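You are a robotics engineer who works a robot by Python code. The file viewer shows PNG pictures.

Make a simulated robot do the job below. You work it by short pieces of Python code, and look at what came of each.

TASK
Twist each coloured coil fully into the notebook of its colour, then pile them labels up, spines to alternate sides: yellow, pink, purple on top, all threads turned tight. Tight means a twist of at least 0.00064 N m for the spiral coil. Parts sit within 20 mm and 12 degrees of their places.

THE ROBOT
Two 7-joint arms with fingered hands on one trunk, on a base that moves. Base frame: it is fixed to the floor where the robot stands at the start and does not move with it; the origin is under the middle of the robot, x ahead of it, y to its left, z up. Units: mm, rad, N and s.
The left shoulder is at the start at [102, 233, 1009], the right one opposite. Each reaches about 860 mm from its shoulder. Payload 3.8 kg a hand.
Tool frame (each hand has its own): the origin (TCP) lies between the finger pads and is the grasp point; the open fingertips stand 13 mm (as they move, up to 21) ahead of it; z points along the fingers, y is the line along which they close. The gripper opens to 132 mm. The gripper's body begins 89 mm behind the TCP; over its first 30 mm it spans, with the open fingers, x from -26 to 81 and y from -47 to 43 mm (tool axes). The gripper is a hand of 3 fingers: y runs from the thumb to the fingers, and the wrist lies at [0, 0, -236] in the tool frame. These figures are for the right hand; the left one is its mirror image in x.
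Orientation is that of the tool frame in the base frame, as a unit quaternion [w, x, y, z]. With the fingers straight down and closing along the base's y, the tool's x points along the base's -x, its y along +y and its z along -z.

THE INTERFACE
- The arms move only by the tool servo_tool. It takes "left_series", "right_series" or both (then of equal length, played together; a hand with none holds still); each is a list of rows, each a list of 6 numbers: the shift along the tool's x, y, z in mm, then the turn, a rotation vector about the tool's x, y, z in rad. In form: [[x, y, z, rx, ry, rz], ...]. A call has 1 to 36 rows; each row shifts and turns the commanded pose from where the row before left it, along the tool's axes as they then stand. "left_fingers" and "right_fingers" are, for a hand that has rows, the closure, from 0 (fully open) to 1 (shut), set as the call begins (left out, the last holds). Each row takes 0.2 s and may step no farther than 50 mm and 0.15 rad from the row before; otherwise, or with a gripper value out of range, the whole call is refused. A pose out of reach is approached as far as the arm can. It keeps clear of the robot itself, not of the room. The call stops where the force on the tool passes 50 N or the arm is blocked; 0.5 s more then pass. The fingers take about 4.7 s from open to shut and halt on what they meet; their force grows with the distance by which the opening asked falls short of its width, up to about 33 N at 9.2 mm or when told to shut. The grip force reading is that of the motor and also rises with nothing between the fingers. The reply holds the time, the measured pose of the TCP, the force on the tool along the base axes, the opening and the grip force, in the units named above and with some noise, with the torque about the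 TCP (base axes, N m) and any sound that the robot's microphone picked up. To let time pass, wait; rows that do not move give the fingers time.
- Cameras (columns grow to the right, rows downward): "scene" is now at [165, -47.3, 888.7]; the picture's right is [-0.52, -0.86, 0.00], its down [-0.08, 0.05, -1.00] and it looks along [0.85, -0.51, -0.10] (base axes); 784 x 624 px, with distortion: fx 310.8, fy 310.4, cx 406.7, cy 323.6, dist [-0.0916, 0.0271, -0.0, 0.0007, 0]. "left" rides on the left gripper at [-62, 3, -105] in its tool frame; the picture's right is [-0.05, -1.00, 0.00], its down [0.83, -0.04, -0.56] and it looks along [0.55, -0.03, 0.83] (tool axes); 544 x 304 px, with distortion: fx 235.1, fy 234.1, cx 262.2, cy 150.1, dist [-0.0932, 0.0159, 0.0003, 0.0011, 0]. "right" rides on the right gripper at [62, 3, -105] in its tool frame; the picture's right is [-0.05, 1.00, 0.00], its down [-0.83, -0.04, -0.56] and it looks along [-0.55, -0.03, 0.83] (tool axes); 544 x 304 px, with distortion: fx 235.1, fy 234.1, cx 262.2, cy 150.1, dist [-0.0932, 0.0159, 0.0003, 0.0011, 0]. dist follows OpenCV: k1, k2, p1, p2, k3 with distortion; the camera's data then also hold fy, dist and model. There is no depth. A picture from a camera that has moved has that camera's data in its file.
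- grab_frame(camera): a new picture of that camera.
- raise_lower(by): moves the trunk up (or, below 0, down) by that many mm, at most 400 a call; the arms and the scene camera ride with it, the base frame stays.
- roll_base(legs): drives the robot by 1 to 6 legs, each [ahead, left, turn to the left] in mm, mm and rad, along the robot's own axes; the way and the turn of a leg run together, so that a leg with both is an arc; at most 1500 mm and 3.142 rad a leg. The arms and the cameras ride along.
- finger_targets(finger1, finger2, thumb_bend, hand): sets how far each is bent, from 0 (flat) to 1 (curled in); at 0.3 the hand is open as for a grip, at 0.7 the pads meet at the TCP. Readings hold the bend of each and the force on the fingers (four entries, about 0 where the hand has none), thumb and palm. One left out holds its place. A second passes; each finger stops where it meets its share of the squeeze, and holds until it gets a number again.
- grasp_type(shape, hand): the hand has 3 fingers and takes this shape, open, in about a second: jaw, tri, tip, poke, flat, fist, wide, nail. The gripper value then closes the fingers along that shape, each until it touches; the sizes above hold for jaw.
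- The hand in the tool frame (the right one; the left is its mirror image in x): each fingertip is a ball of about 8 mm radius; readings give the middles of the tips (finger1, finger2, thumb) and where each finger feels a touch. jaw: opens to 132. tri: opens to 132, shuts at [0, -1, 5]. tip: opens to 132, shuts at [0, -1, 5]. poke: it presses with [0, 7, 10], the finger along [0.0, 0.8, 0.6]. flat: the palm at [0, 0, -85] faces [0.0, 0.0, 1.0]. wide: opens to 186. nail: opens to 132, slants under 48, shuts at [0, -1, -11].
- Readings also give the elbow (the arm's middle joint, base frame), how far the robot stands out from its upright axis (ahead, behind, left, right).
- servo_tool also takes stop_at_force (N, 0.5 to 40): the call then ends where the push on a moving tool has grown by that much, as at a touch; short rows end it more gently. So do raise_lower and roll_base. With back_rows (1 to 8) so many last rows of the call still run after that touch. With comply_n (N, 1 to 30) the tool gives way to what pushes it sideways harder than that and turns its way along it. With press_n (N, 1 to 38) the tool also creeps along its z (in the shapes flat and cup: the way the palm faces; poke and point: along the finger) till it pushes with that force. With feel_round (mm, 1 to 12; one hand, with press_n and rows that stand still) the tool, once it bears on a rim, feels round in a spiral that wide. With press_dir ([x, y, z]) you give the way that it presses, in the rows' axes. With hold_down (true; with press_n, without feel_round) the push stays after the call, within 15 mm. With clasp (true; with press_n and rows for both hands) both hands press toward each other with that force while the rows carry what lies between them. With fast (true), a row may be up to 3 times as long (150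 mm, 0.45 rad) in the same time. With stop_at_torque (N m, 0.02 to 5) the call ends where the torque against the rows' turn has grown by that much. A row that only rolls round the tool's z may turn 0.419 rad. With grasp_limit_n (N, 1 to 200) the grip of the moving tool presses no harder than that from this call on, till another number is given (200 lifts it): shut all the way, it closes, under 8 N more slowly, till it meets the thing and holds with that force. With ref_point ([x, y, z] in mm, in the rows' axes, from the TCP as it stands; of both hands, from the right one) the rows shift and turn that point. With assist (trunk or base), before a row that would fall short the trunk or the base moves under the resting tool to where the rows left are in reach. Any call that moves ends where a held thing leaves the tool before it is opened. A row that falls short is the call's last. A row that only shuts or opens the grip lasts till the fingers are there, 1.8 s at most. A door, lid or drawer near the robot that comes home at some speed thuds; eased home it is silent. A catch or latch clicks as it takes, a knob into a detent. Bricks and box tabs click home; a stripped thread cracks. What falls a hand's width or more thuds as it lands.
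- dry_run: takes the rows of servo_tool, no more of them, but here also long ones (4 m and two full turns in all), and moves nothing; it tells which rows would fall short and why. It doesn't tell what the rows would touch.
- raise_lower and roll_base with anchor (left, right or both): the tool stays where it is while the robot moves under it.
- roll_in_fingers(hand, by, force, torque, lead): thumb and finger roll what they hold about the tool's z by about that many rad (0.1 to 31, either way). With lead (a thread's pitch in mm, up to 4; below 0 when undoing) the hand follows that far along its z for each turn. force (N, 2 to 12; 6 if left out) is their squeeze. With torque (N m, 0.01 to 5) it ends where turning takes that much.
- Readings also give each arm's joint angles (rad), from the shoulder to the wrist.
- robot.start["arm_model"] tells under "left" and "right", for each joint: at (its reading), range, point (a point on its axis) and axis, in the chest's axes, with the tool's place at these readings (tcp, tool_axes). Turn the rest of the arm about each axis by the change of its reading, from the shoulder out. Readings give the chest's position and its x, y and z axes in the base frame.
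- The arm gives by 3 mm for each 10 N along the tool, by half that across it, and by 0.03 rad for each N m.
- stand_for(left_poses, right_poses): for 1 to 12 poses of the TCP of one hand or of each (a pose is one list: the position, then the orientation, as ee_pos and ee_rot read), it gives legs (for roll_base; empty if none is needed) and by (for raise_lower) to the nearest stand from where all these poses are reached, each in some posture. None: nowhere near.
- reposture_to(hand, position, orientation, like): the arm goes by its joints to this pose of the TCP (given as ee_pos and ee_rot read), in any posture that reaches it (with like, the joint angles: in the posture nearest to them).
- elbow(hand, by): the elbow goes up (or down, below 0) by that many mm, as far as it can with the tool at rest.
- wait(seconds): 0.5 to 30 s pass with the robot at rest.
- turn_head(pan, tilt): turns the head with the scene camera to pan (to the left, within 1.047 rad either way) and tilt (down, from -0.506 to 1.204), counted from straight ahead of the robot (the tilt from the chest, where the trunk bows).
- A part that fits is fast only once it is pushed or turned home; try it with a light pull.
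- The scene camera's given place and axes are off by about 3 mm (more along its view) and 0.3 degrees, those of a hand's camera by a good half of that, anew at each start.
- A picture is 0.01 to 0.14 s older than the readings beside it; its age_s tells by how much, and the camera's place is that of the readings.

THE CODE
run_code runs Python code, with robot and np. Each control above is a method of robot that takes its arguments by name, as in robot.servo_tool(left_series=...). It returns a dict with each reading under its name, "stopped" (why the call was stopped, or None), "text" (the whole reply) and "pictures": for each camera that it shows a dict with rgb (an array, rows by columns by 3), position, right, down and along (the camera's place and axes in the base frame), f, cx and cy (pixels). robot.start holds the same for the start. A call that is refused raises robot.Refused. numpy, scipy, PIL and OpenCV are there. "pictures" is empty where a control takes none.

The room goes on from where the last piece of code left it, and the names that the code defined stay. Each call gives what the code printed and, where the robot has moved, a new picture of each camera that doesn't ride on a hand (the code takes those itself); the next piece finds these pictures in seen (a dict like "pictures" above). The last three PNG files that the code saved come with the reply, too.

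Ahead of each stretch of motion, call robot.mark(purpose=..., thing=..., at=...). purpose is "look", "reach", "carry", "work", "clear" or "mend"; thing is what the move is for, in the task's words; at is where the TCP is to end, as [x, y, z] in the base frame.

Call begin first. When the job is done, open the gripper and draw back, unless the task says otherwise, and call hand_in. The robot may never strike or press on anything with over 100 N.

Request:
begin()

```text
The code runs in /workdir/runs/start0.
clock: 0.0
left_ee_pos: [367.5, -55.6, 994.0]
left_ee_rot: [0.0, 0.0, 1.0, 0.0]
left_wrist_force: [0.6, -0.6, -0.3]
left_moment: [-0.03, -0.02, 0.02]
left_opening: 132.2
left_grip_force: 0.1
left_shape: jaw
left_bend: [0.3, 0.3, 0.3]
left_finger forces: [0.1, 0.1, 0.0, 0.0, 0.0, 0.0]
left_fingertips: [[-12.1, 74.3, 5.1], [12.5, 73.7, 5.4], [-0.3, -74.9, 3.3]]
left_joint angles: [2.342, 0.513, -0.862, 1.719, -1.244, 2.011, 0.278]
left_elbow: [412.6, 208.1, 1095.0]
right_ee_pos: [342.3, -353.3, 992.0]
right_ee_rot: [0.0, 0.0, 1.0, -0.001]
right_wrist_force: [-0.3, 0.3, 0.0]
right_moment: [0.0, -0.01, 0.0]
right_opening: 131.7
right_grip_force: 0.0
right_shape: jaw
right_bend: [0.3, 0.3, 0.3]
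right_finger forces: [0.0, 0.0, 0.0, 0.1, 0.0, 0.0]
right_fingertips: [[11.8, 74.6, 5.4], [-11.8, 73.6, 5.1], [0.2, -74.8, 3.5]]
right_joint angles: [0.637, 1.88, 0.644, 2.059, 2.176, -2.007, -0.684]
right_elbow: [157.7, -543.2, 1087.4]
trunk travel left (down, up): [-298.0, 183.0]
robot x, y, heading: [-3.5, -3.9, -0.005]
stands out: [479.0, 290.0, 298.0, 611.0]
chest position: [55.6, -1.1, 999.6]
chest axes: [[0.8423, 0.0, -0.5391], [0.0, 1.0, 0.0], [0.5391, 0.0, 0.8423]]
head pan, tilt: [-0.541, 0.098]
at 0 s; pictures: scene
```

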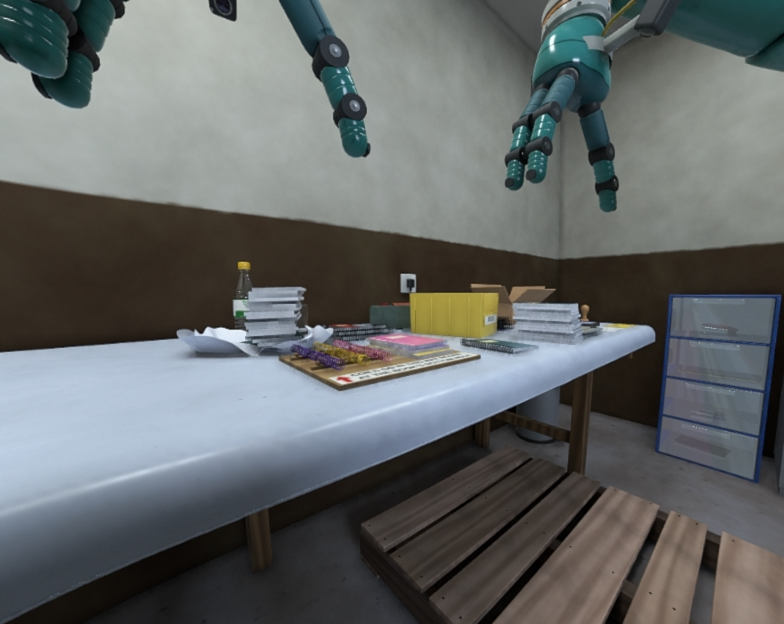

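```python
import numpy as np, cv2
from PIL import Image
print(robot.start.keys())
print(robot.start['arm_model'])
def save(p,name,scale=1):
    im=Image.fromarray(p['rgb'].astype(np.uint8))
    if scale!=1: im=im.resize((int(im.width*scale),int(im.height*scale)),Image.LANCZOS)
    im.save(name)
P={}
for c in ['scene','left','right']:
    r=robot.grab_frame(camera=c)
    print(r['text'])
    P[c]=r['pictures'][c]
    print({k:v for k,v in P[c].items() if k!='rgb'})
    save(P[c],c+'.png',2)
```

```text
dict_keys(['stopped', 'text', 'clock', 'left_ee_pos', 'left_ee_rot', 'left_wrist_force', 'left_moment', 'left_opening', 'left_grip_force', 'left_shape', 'left_bend', 'left_finger forces', 'left_fingertips', 'left_joint angles', 'left_elbow', 'right_ee_pos', 'right_ee_rot', 'right_wrist_force', 'right_moment', 'right_opening', 'right_grip_force', 'right_shape', 'right_bend', 'right_finger forces', 'right_fingertips', 'right_joint angles', 'right_elbow', 'trunk travel left (down, up)', 'robot x, y, heading', 'stands out', 'chest position', 'chest axes', 'head pan, tilt', 'pictures', 'arm_model'])
{'left': {'at': [2.34293, 0.5133, -0.86237, 1.71897, -1.24494, 2.00975, 0.27803], 'range': [[-1.15192, 2.96706], [-0.40143, 2.56563], [-2.56563, 2.56563], [0.03491, 2.51327], [-2.86234, 2.86234], [-2.00713, 2.00713], [-3.00197, 3.00197]], 'point': [[20.0, 173.9, 0.0], [34.6, 232.7, 33.1], [102.3, 232.7, 102.1], [250.3, 206.9, 273.1], [227.6, 120.2, 316.8], [138.9, -56.0, 362.1], [168.5, -56.0, 315.8]], 'axis': [[0.0, -0.9553, -0.2955], [-0.6976, -0.2117, 0.6845], [-0.7002, -0.0007, -0.7139], [0.6284, -0.4751, -0.6159], [0.4384, 0.8704, -0.2241], [0.8099, -0.2745, 0.5183], [-0.539, 0.0, 0.8423]], 'slides': [False, False, False, False, False, False, False], 'tcp': [266.3, -56.0, 163.1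], 'tool_axes': [[-0.8423, 0.0001, -0.539], [0.0001, 1.0, 0.0001], [0.539, 0.0, -0.8423]]}, 'right': {'at': [0.63617, 1.87955, 0.64438, 2.05914, 2.17643, -2.00695, -0.68469], 'range': [[-1.15192, 2.96706], [-0.40143, 2.56563], [-2.56563, 2.56563], [0.03491, 2.51327], [-2.86234, 2.86234], [-2.00713, 2.00713], [-3.00197, 3.00197]], 'point': [[20.0, -173.9, 0.0], [32.1, -241.7, 3.8], [31.6, -333.9, 33.0], [38.9, -540.5, 128.3], [67.0, -494.6, 212.2], [118.7, -352.6, 346.8], [148.3, -352.6, 300.5]], 'axis': [[0.0, -0.9553, 0.2955], [-0.8043, -0.1756, -0.5677], [-0.0052, -0.9532, 0.3022], [-0.9582, 0.0912, 0.2713], [0.2551, 0.7018, 0.6652], [0.6521, -0.6328, 0.4176], [0.5393, 0.0001, -0.8421]], 'slides': [False, False, False, False, False, False, False], 'tcp': [246.1, -352.6, 147.8], 'tool_axes': [[-0.8421, 0.0005, -0.5393], [0.0004, 1.0, 0.0003], [0.5393, 0.0001, -0.8421]]}}
taken
{'position': array([165. , -47.3, 888.7]), 'right': array([-0.515 , -0.8572,  0.    ]), 'down': array([-0.0839,  0.0504, -0.9952]), 'along': array([ 0.8531, -0.5125, -0.0978]), 'f': 310.8, 'cx': 406.7, 'cy': 323.6, 'fy': 310.4, 'dist': array([-0.0916,  0.0271, -0.    ,  0.0007,  0.    ]), 'model': 'radial', 'age_s': 0.034}
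taken
{'position': array([ 430.6,  -53.1, 1098. ]), 'right': array([ 5.130e-02, -9.987e-01, -4.000e-04]), 'down': array([-0.8308, -0.0429,  0.555 ]), 'along': array([-0.5543, -0.0282, -0.8318]), 'f': 235.1, 'cx': 262.2, 'cy': 150.1, 'fy': 234.1, 'dist': array([-0.0932,  0.0159,  0.0003,  0.0011,  0.    ]), 'model': 'radial', 'age_s': 0.025}
taken
{'position': array([ 280.8, -349.6, 1096.2]), 'right': array([5.240e-02, 9.986e-01, 5.000e-04]), 'down': array([ 0.83  , -0.0438,  0.556 ]), 'along': array([ 0.5553, -0.0287, -0.8312]), 'f': 235.1, 'cx': 262.2, 'cy': 150.1, 'fy': 234.1, 'dist': array([-0.0932,  0.0159,  0.0003,  0.0011,  0.    ]), 'model': 'radial', 'age_s': 0.031}
at 4 s; pictures: scene.png, left.png, right.png
```

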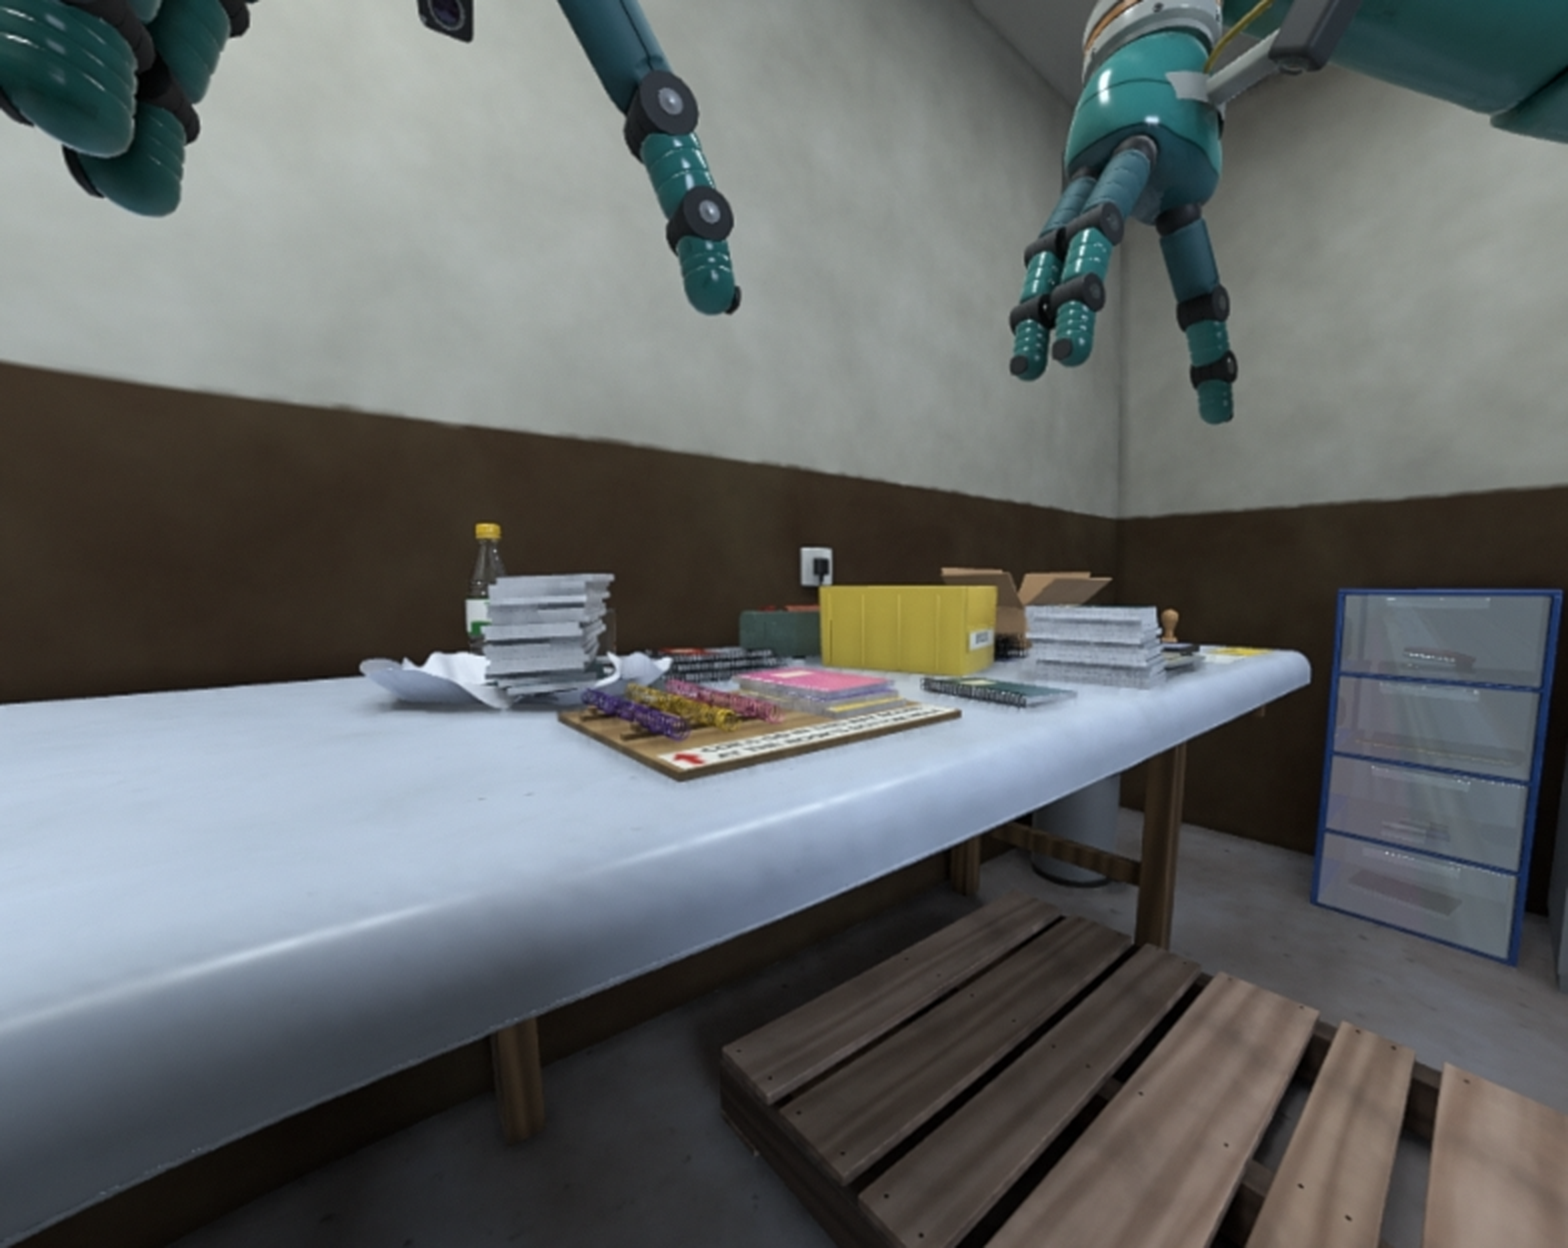

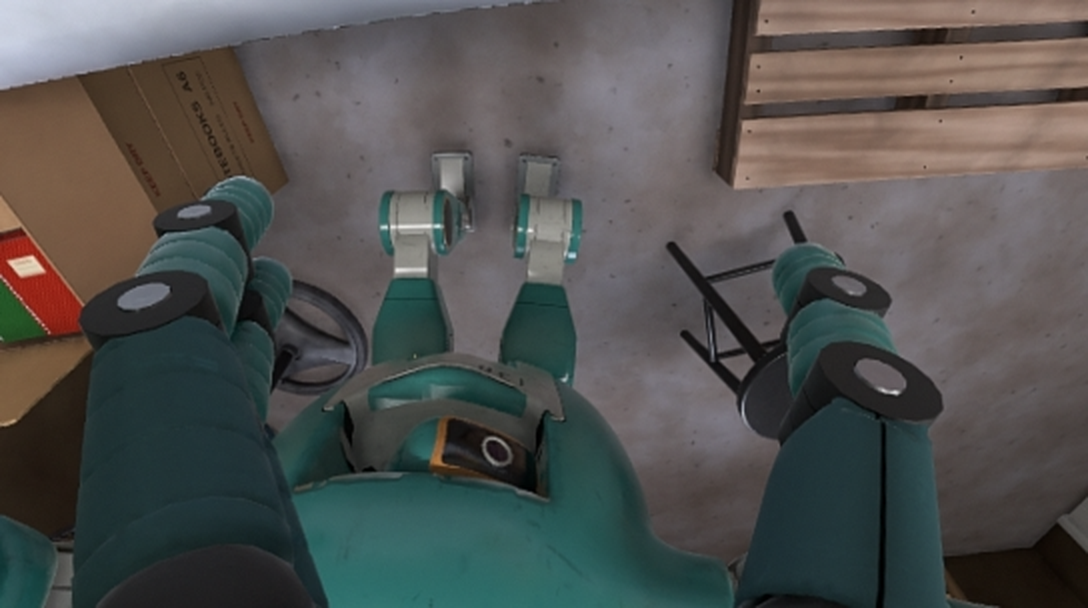

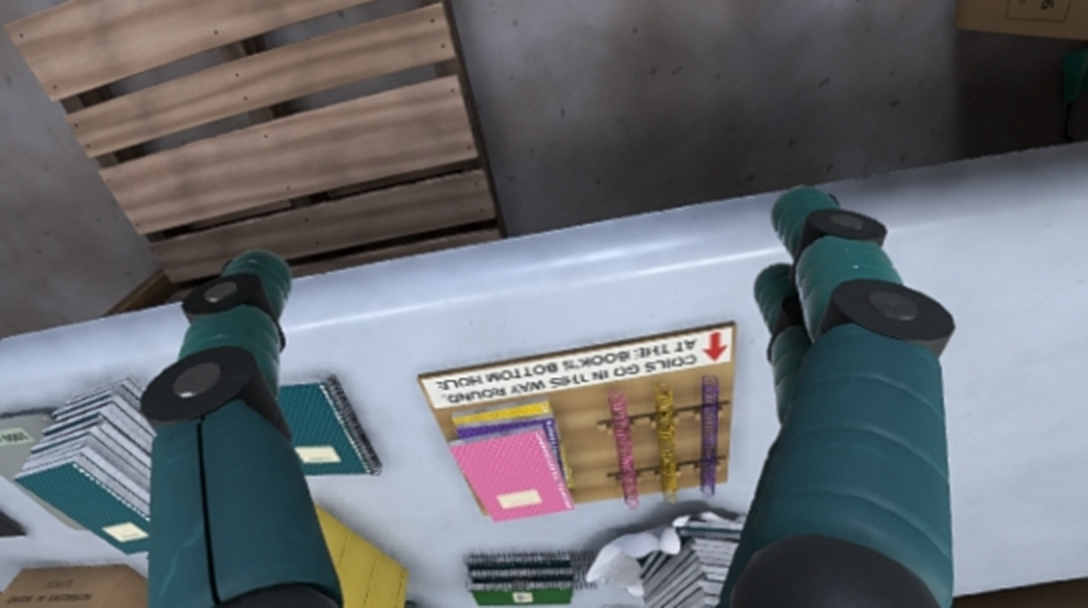

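```python
def crop(p,box,name,s=6,rot=False):
    im=Image.fromarray(p['rgb'].astype(np.uint8)).crop(box)
    im=im.resize((im.width*s,im.height*s),Image.BICUBIC)
    if rot: im=im.rotate(180)
    im.save(name)
def avg(c,n=8):
    ps=[robot.grab_frame(camera=c)['pictures'][c] for i in range(n)]
    p=dict(ps[-1]); p['rgb']=np.mean([q['rgb'].astype(float) for q in ps],0).round().astype(np.uint8)
    return p
S0=avg('scene',4); R0=avg('right',4)
crop(S0,(260,300,560,410),'a.png',5)
crop(R0,(190,140,390,280),'b.png',7,True)
```

```text
at 7 s; pictures: a.png, b.png
```

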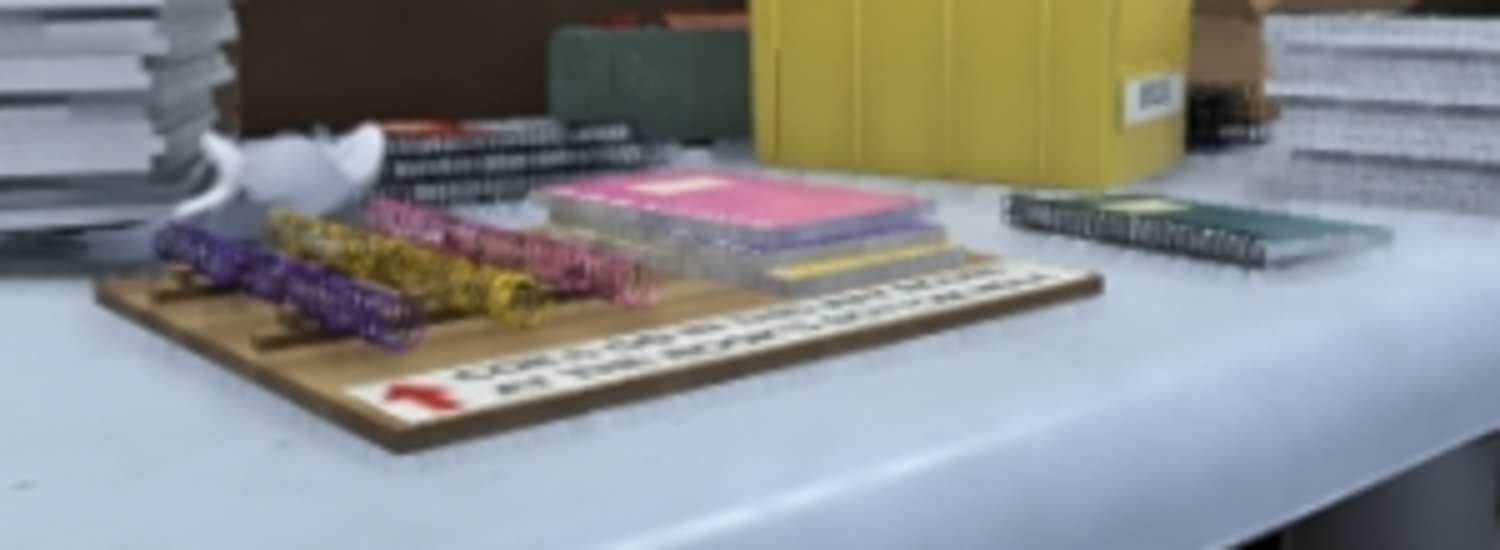

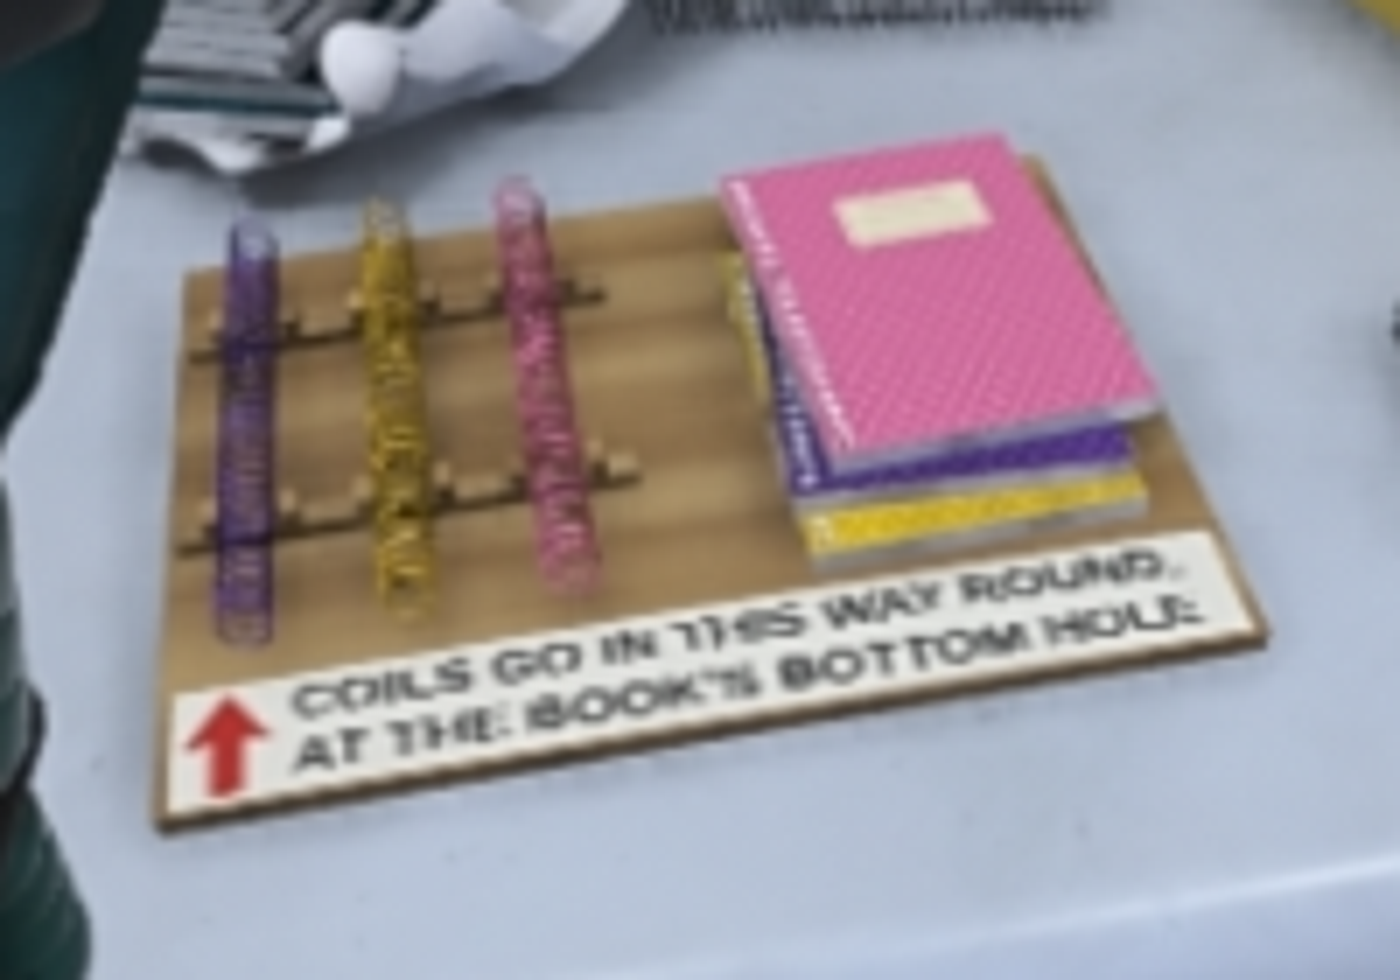

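```python
from scipy.spatial.transform import Rotation as Rot
np.set_printoptions(precision=2,suppress=True,linewidth=150)
def K(p): return np.array([[p['f'],0,p['cx']],[0,p['fy'],p['cy']],[0,0,1.]])
def Rc(p): return np.stack([p['right'],p['down'],p['along']],1)
def ray(p,uv):
    x=cv2.undistortPointsIter(np.array([[uv]],float),K(p),np.array(p['dist'],float),None,None,(3,100,1e-9))[0,0]
    d=Rc(p)@np.array([x[0],x[1],1.]); return np.array(p['position'],float),d/np.linalg.norm(d)
def proj(p,X):
    X=np.atleast_2d(np.array(X,float)); c=(X-p['position'])@Rc(p)
    uv,_=cv2.projectPoints(c,np.zeros(3),np.zeros(3),K(p),np.array(p['dist'],float)); return uv[:,0]
def onz(p,uv,z):
    o,d=ray(p,uv); return o+d*(z-o[2])/d[2]
def tri(*obs):
    A=np.zeros((3,3));b=np.zeros(3);rs=[ray(p,uv) for p,uv in obs]
    for o,d in rs:
        M=np.eye(3)-np.outer(d,d);A+=M;b+=M@o
    X=np.linalg.solve(A,b); return X,[round(float(np.linalg.norm(np.cross(X-o,d))),1) for o,d in rs]
a=lambda x,y:(260+x/5-.5,300+y/5-.5)
b=lambda x,y:(390-x/7-.5,280-y/7-.5)
for n,u,v in [('board NL',(398,436),(155,820)),('board NR',(1103,275),(1268,632)),('board FL',(97,283),(186,272)),
 ('pink NL',(755,230),(835,461)),('pink NR',(935,200),(1162,397)),('pink FL',(530,190),(718,180)),('pink FR',(700,168),(1003,133)),
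 ('yel NL',(785,280),(812,555)),('yel NR',(970,248),(1147,496)),
 ('pur coil near',(398,325),(243,625)),('yel coil near',(520,303),(408,600)),('pink coil near',(636,285),(572,577)),
 ('pur coil far',(172,238),(252,236)),('yel far',(285,226),(385,215)),('pink far',(378,213),(516,196))]:
    print(n,*tri((S0,a(*u)),(R0,b(*v))))
```

```text
board NL [ 538.98 -173.22  767.56] [2.8, 2.8]
board NR [ 585.2  -465.4   771.64] [3.6, 3.6]
board FL [ 772.68 -134.56  769.34] [3.2, 3.2]
pink NL [ 642.94 -348.54  788.86] [6.3, 6.3]
pink NR [ 660.66 -444.54  791.64] [4.4, 4.4]
pink FL [ 779.84 -316.04  790.33] [4.0, 4.0]
pink FR [ 800.5  -412.36  791.68] [3.6, 3.6]
yel NL [ 616.06 -342.43  776.73] [4.2, 4.2]
yel NR [ 633.08 -438.92  777.36] [2.8, 2.8]
pur coil near [ 591.07 -191.79  783.63] [3.3, 3.3]
yel coil near [ 598.65 -234.24  783.47] [4.3, 4.3]
pink coil near [ 604.71 -277.71  783.48] [4.5, 4.5]
pur coil far [ 768.66 -162.32  784.5 ] [3.5, 3.5]
yel far [ 774.11 -206.66  785.32] [2.7, 2.7]
pink far [ 782.86 -248.55  785.35] [3.7, 3.7]
at 7 s; pictures: none, as the robot has not moved
```

```python
from PIL import ImageDraw
def top(p,z,x0,x1,y0,y1,s,name,grid=50):
    xs=np.arange(x1,x0,-1/s); ys=np.arange(y1,y0,-1/s)
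    X,Y=np.meshgrid(xs,ys,indexing='ij')
    W=np.stack([X.ravel(),Y.ravel(),np.full(X.size,z)],1)
    c=(W-p['position'])@Rc(p); x=c[:,0]/c[:,2]; y=c[:,1]/c[:,2]
    k1,k2,p1,p2,k3=p['dist']; r2=x*x+y*y; f=1+k1*r2+k2*r2*r2
    u=p['f']*(x*f+2*p1*x*y+p2*(r2+2*x*x))+p['cx']; v=p['fy']*(y*f+p1*(r2+2*y*y)+2*p2*x*y)+p['cy']
    u[c[:,2]<=0]=-9
    img=cv2.remap(p['rgb'].astype(np.uint8),u.reshape(X.shape).astype(np.float32),v.reshape(X.shape).astype(np.float32),cv2.INTER_CUBIC)
    im=Image.fromarray(img); d=ImageDraw.Draw(im)
    if grid:
        for gx in np.arange(np.ceil(x0/grid)*grid,x1+1,grid):
            d.text((2,(x1-gx)*s),str(int(gx)),fill=(255,0,0))
            for gy in np.arange(np.ceil(y0/grid)*grid,y1+1,grid):
                cx,cy=(y1-gy)*s,(x1-gx)*s
                d.line([cx-3,cy,cx+3,cy],fill=(255,0,0)); d.line([cx,cy-3,cx,cy+3],fill=(255,0,0))
        for gy in np.arange(np.ceil(y0/grid)*grid,y1+1,grid): d.text(((y1-gy)*s,2),str(int(gy)),fill=(255,0,0))
    if name: im.save(name)
    return img
top(R0,765,350,1100,-1000,250,1.2,'a.png')
crop(R0,(0,150,200,304),'b.png',7,True)
```

```text
at 7 s; pictures: a.png, b.png
```

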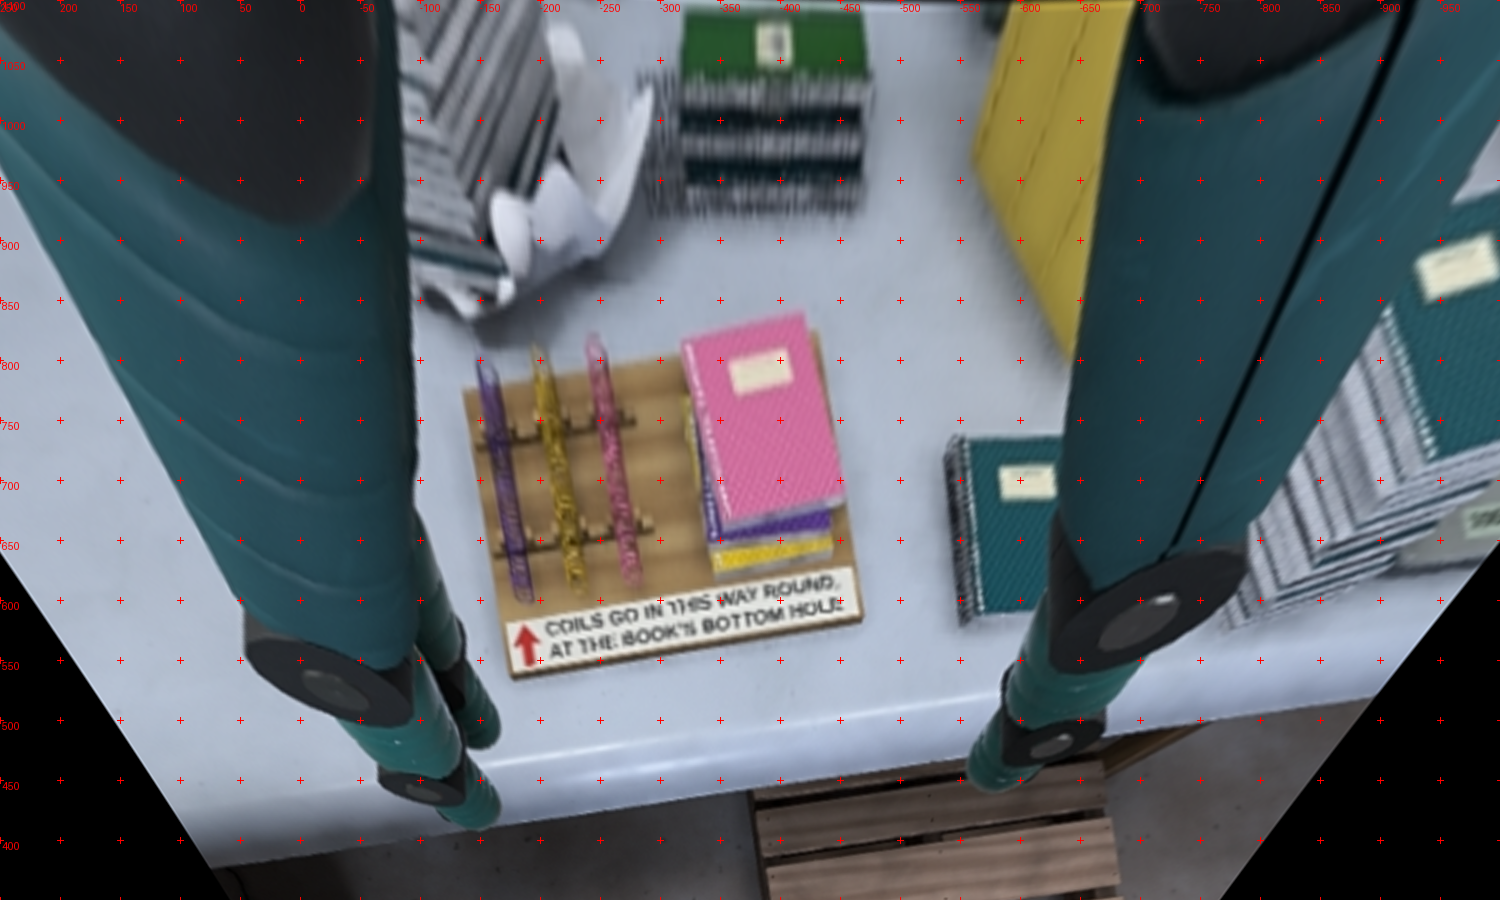

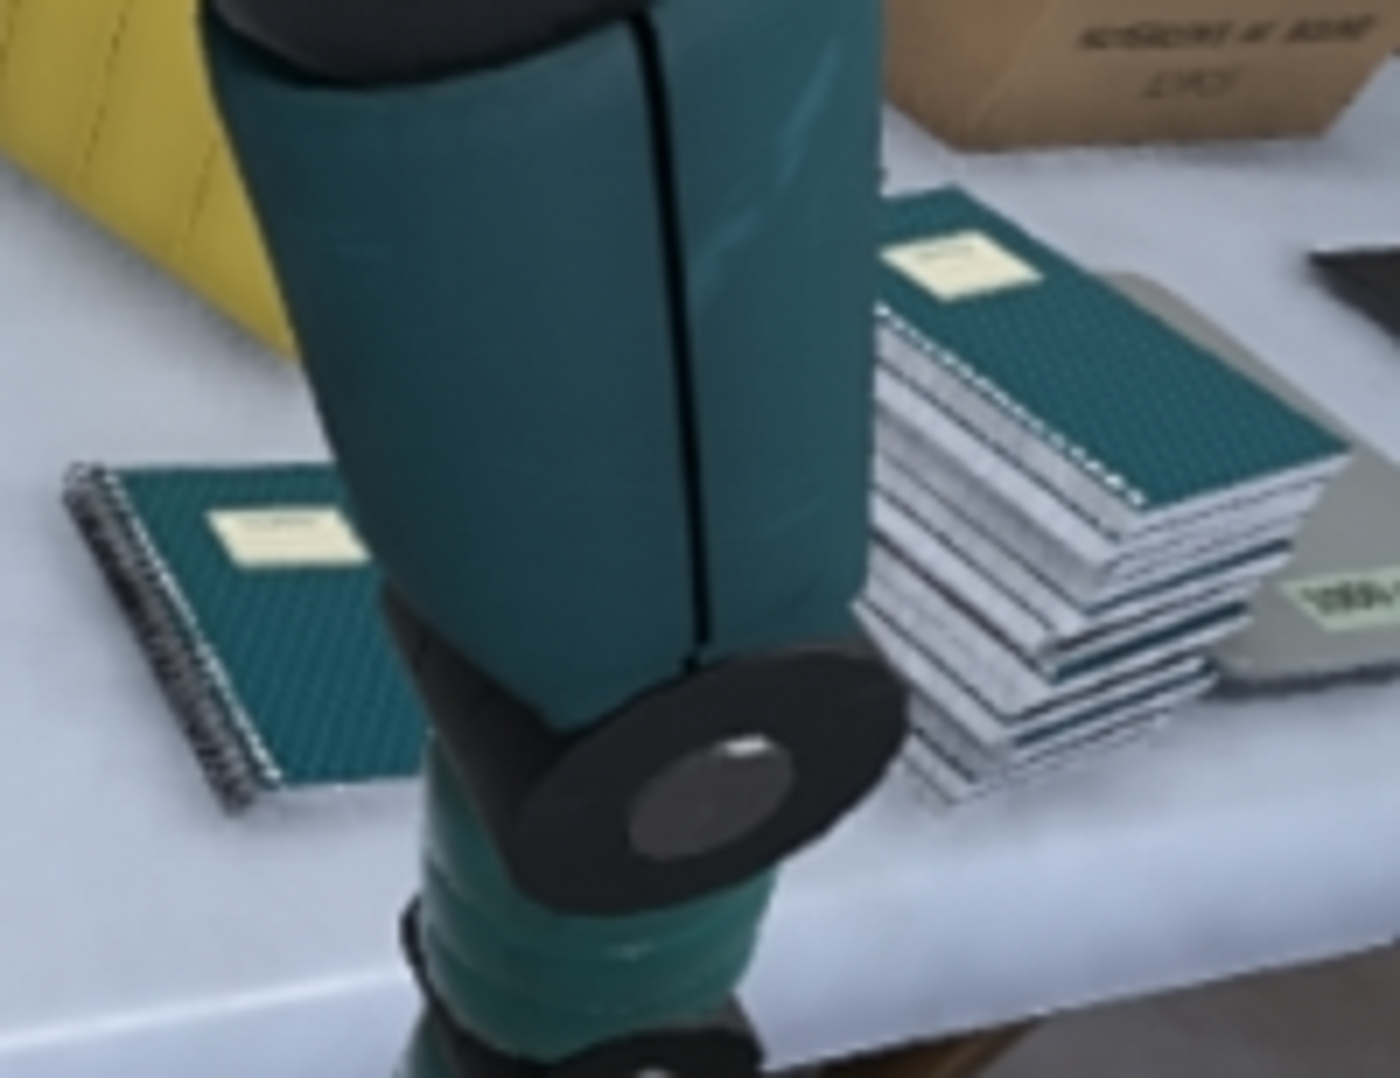

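```python
import time
L0=P['left']
top(L0,0,-700,500,-1000,700,0.7,'a.png',100)
top(R0,130,200,1200,-1200,700,0.7,'b.png',100)
for n,uv,z in [('pallet corner top',(735/2,187/2),130),('pallet far',(748/2,0),130),('foot L',(452/2,155/2),20),('foot R',(540/2,157/2),20),('knee R',(548/2,200/2),450),('stool foot',(672/2,245/2),0),('stool foot2',(789/2,215/2),0)]:
    print(n,onz(L0,uv,z))
print(onz(S0,(361,523),130),onz(S0,(440,623),130),onz(S0,(260,570),0))
for uv in [(0,515),(200,458),(400,408),(600,347)]: print('edge hl',onz(S0,uv,758))
for uv in [(0,621),(250,514),(400,455),(600,368)]: print('edge low',onz(S0,uv,725))
for uv in [(0,169),(200,127),(300,110),(540,70)]: print('edge R',onz(R0,uv,735))
```

```text
pallet corner top [ 106.   -527.64  130.  ]
pallet far [ 460.39 -454.99  130.  ]
foot L [107.43  98.01  20.  ]
foot R [ 112.32 -104.99   20.  ]
knee R [ 176.42 -100.3   450.  ]
stool foot [-106.26 -468.3     0.  ]
stool foot2 [  -1.34 -756.56    0.  ]
[1037.38 -393.55  130.  ] [ 641.39 -423.07  130.  ] [1148.07  -81.95    0.  ]
edge hl [428.26  77.9  758.  ]
edge hl [443.37 -20.74 758.  ]
edge hl [ 462.   -216.76  758.  ]
edge hl [ 549.26 -836.94  758.  ]
edge low [385.74  59.08 725.  ]
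edge low [401.86 -52.54 725.  ]
edge low [ 422.8  -194.17  725.  ]
edge low [ 505.1  -752.85  725.  ]
edge R [ 541.66 -944.15  735.  ]
edge R [ 467.68 -468.06  735.  ]
edge R [ 444.81 -294.99  735.  ]
edge R [385.24 107.37 735.  ]
at 7 s; pictures: a.png, b.png
```

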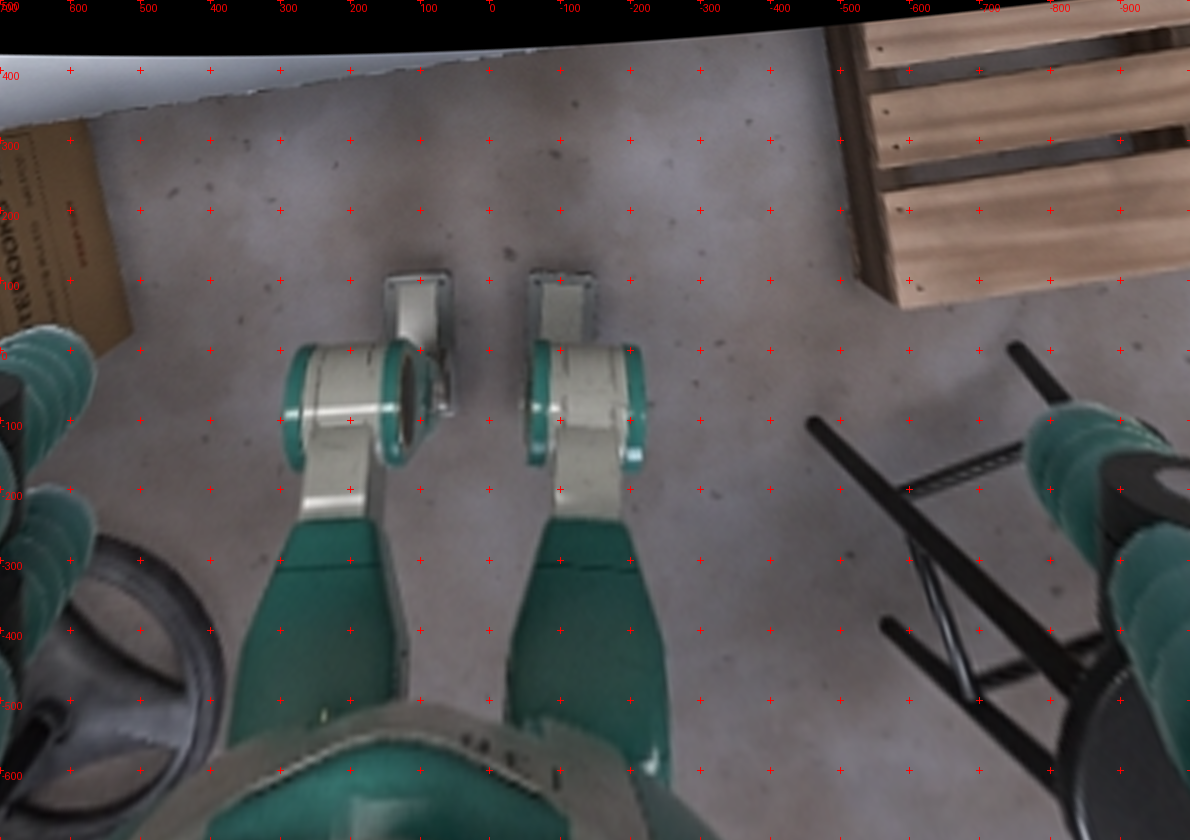

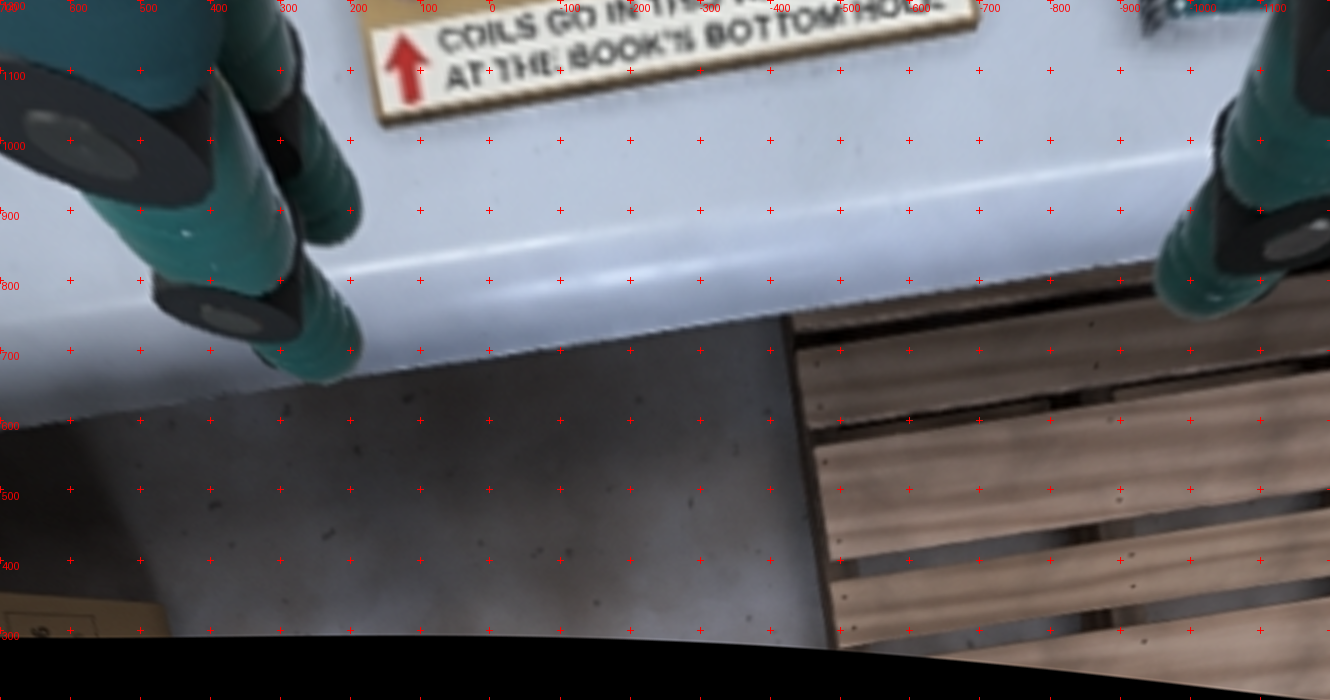

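```python
from scipy.optimize import least_squares
AM=robot.start['arm_model']
def q2R(q): return Rot.from_quat([q[1],q[2],q[3],q[0]]).as_matrix()
def R2q(R):
    x,y,z,w=Rot.from_matrix(R).as_quat(); return [float(w),float(x),float(y),float(z)]
def rv(v): return Rot.from_rotvec(np.array(v,float)).as_matrix()
def Rz(d): return rv([0,0,np.radians(d)])
def fk(h,q,ch):
    m=AM[h]; R=np.eye(3); t=np.zeros(3); pts=[]
    for i in range(7):
        p=np.array(m['point'][i]); ax=np.array(m['axis'][i]); ax=ax/np.linalg.norm(ax)
        pts.append(R@p+t)
        Ri=cv2.Rodrigues(ax*(q[i]-m['at'][i]))[0]
        t=t+R@(p-Ri@p); R=R@Ri
    cp,cR=ch
    return cp+cR@(R@np.array(m['tcp'])+t), cR@R@np.array(m['tool_axes']).T, [cp+cR@p for p in pts]
st=robot.start
CH0=(np.array(st['chest position']),np.array(st['chest axes']).T)
for h in ['left','right']:
    p,R,pts=fk(h,st[h+'_joint angles'],CH0); print(p,R,np.array(pts))
def chest(bx,by,hd,up): return (np.array([bx,by,up])+Rz(hd)@CH0[0],Rz(hd)@CH0[1])
def ik(h,p,R,ch,q0,w=0.3):
    rg=np.array(AM[h]['range']); mid=rg.mean(1); half=(rg[:,1]-rg[:,0])/2
    def f(q):
        pp,RR,_=fk(h,q,ch)
        return np.r_[pp-p,200*cv2.Rodrigues(RR@R.T)[0].ravel(),w*((q-mid)/half)**3]
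    s=least_squares(f,np.clip(q0,rg[:,0]+1e-3,rg[:,1]-1e-3),bounds=(rg[:,0],rg[:,1]),max_nfev=150)
    return s.x,np.linalg.norm(s.fun[:6]),np.min(half-abs(s.x-mid))
def Rdown(az):  # tool y along azimuth az
    y=Rz(az)@[1,0,0]; z=np.array([0,0,-1.]); return np.stack([np.cross(y,z),y,z],1)
def Rhor(az,tilt,roll=0): # tool z along az, nose down by tilt, x up
    t=np.radians(tilt); z=Rz(az)@[np.cos(t),0,-np.sin(t)]; x=Rz(az)@[np.sin(t),0,np.cos(t)]
    return np.stack([x,np.cross(z,x),z],1)@Rz(roll)
print(robot.stand_for(left_poses=[[720,-370,795]+R2q(Rdown(12)),[560,-100,900]+R2q(Rdown(70)),[580,0,780]+R2q(Rdown(9))],
   right_poses=[[610,-235,785]+R2q(Rhor(9,18)),[430,-310,890]+R2q(Rhor(70,0))]))
```

```text
[367.66 -56.79 993.19] [[-1.  0. -0.]
 [ 0.  1.  0.]
 [ 0.  0. -1.]] [[  72.45  172.8   988.82]
 [ 102.59  231.6  1008.81]
 [ 196.83  231.59 1030.34]
 [ 413.74  205.77 1094.39]
 [ 418.21  119.08 1143.44]
 [ 367.97  -57.1  1229.49]
 [ 367.86  -57.03 1174.53]]
[ 342.68 -353.75  991.61] [[-1.  0.  0.]
 [ 0.  1. -0.]
 [-0. -0. -1.]] [[  72.45 -175.    988.82]
 [  84.7  -242.8   985.5 ]
 [ 100.02 -334.99 1010.4 ]
 [ 157.52 -541.55 1086.84]
 [ 226.39 -495.64 1142.39]
 [ 342.46 -353.62 1227.91]
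 [ 342.48 -353.65 1172.96]]
{'stopped': None, 'text': 'legs: [[150.0, -150.0, 0.0], [0.0, 0.0, -0.524]]\nby: 0.0', 'legs': [[150.0, -150.0, 0.0], [0.0, 0.0, -0.524]], 'by': 0.0, 'pictures': {}}
at 9 s; pictures: scene
```

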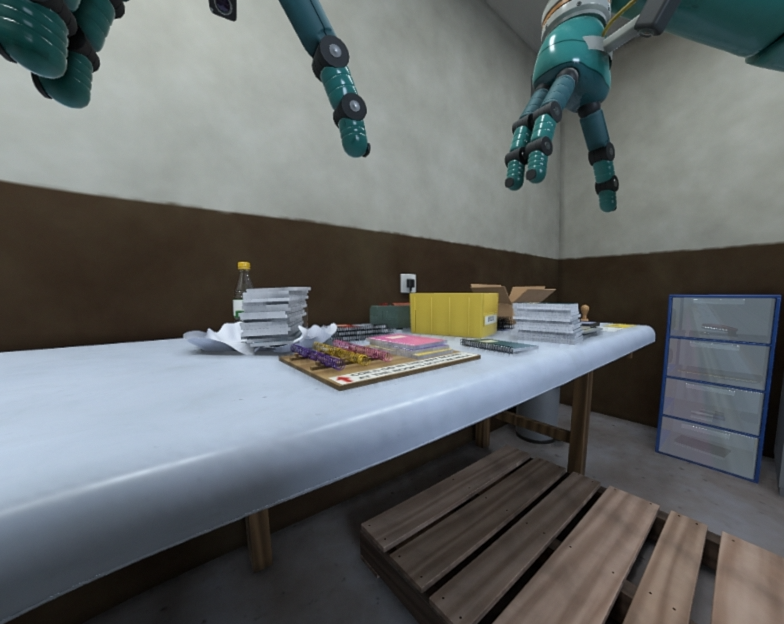

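```python
S1=robot.grab_frame(camera='scene')['pictures']['scene']
ims=[p['rgb'][250:375,160:360] for p in [robot.start['pictures']['scene'],P['scene'],S0,seen['scene'],S1]]
ims.append(ims[0]*0)
im=np.vstack([np.hstack(ims[:2]),np.hstack(ims[2:4]),np.hstack(ims[4:])])
Image.fromarray(im).resize((im.shape[1]*3,im.shape[0]*3),Image.BICUBIC).save('a.png')
```

```text
at 12 s; pictures: a.png
```

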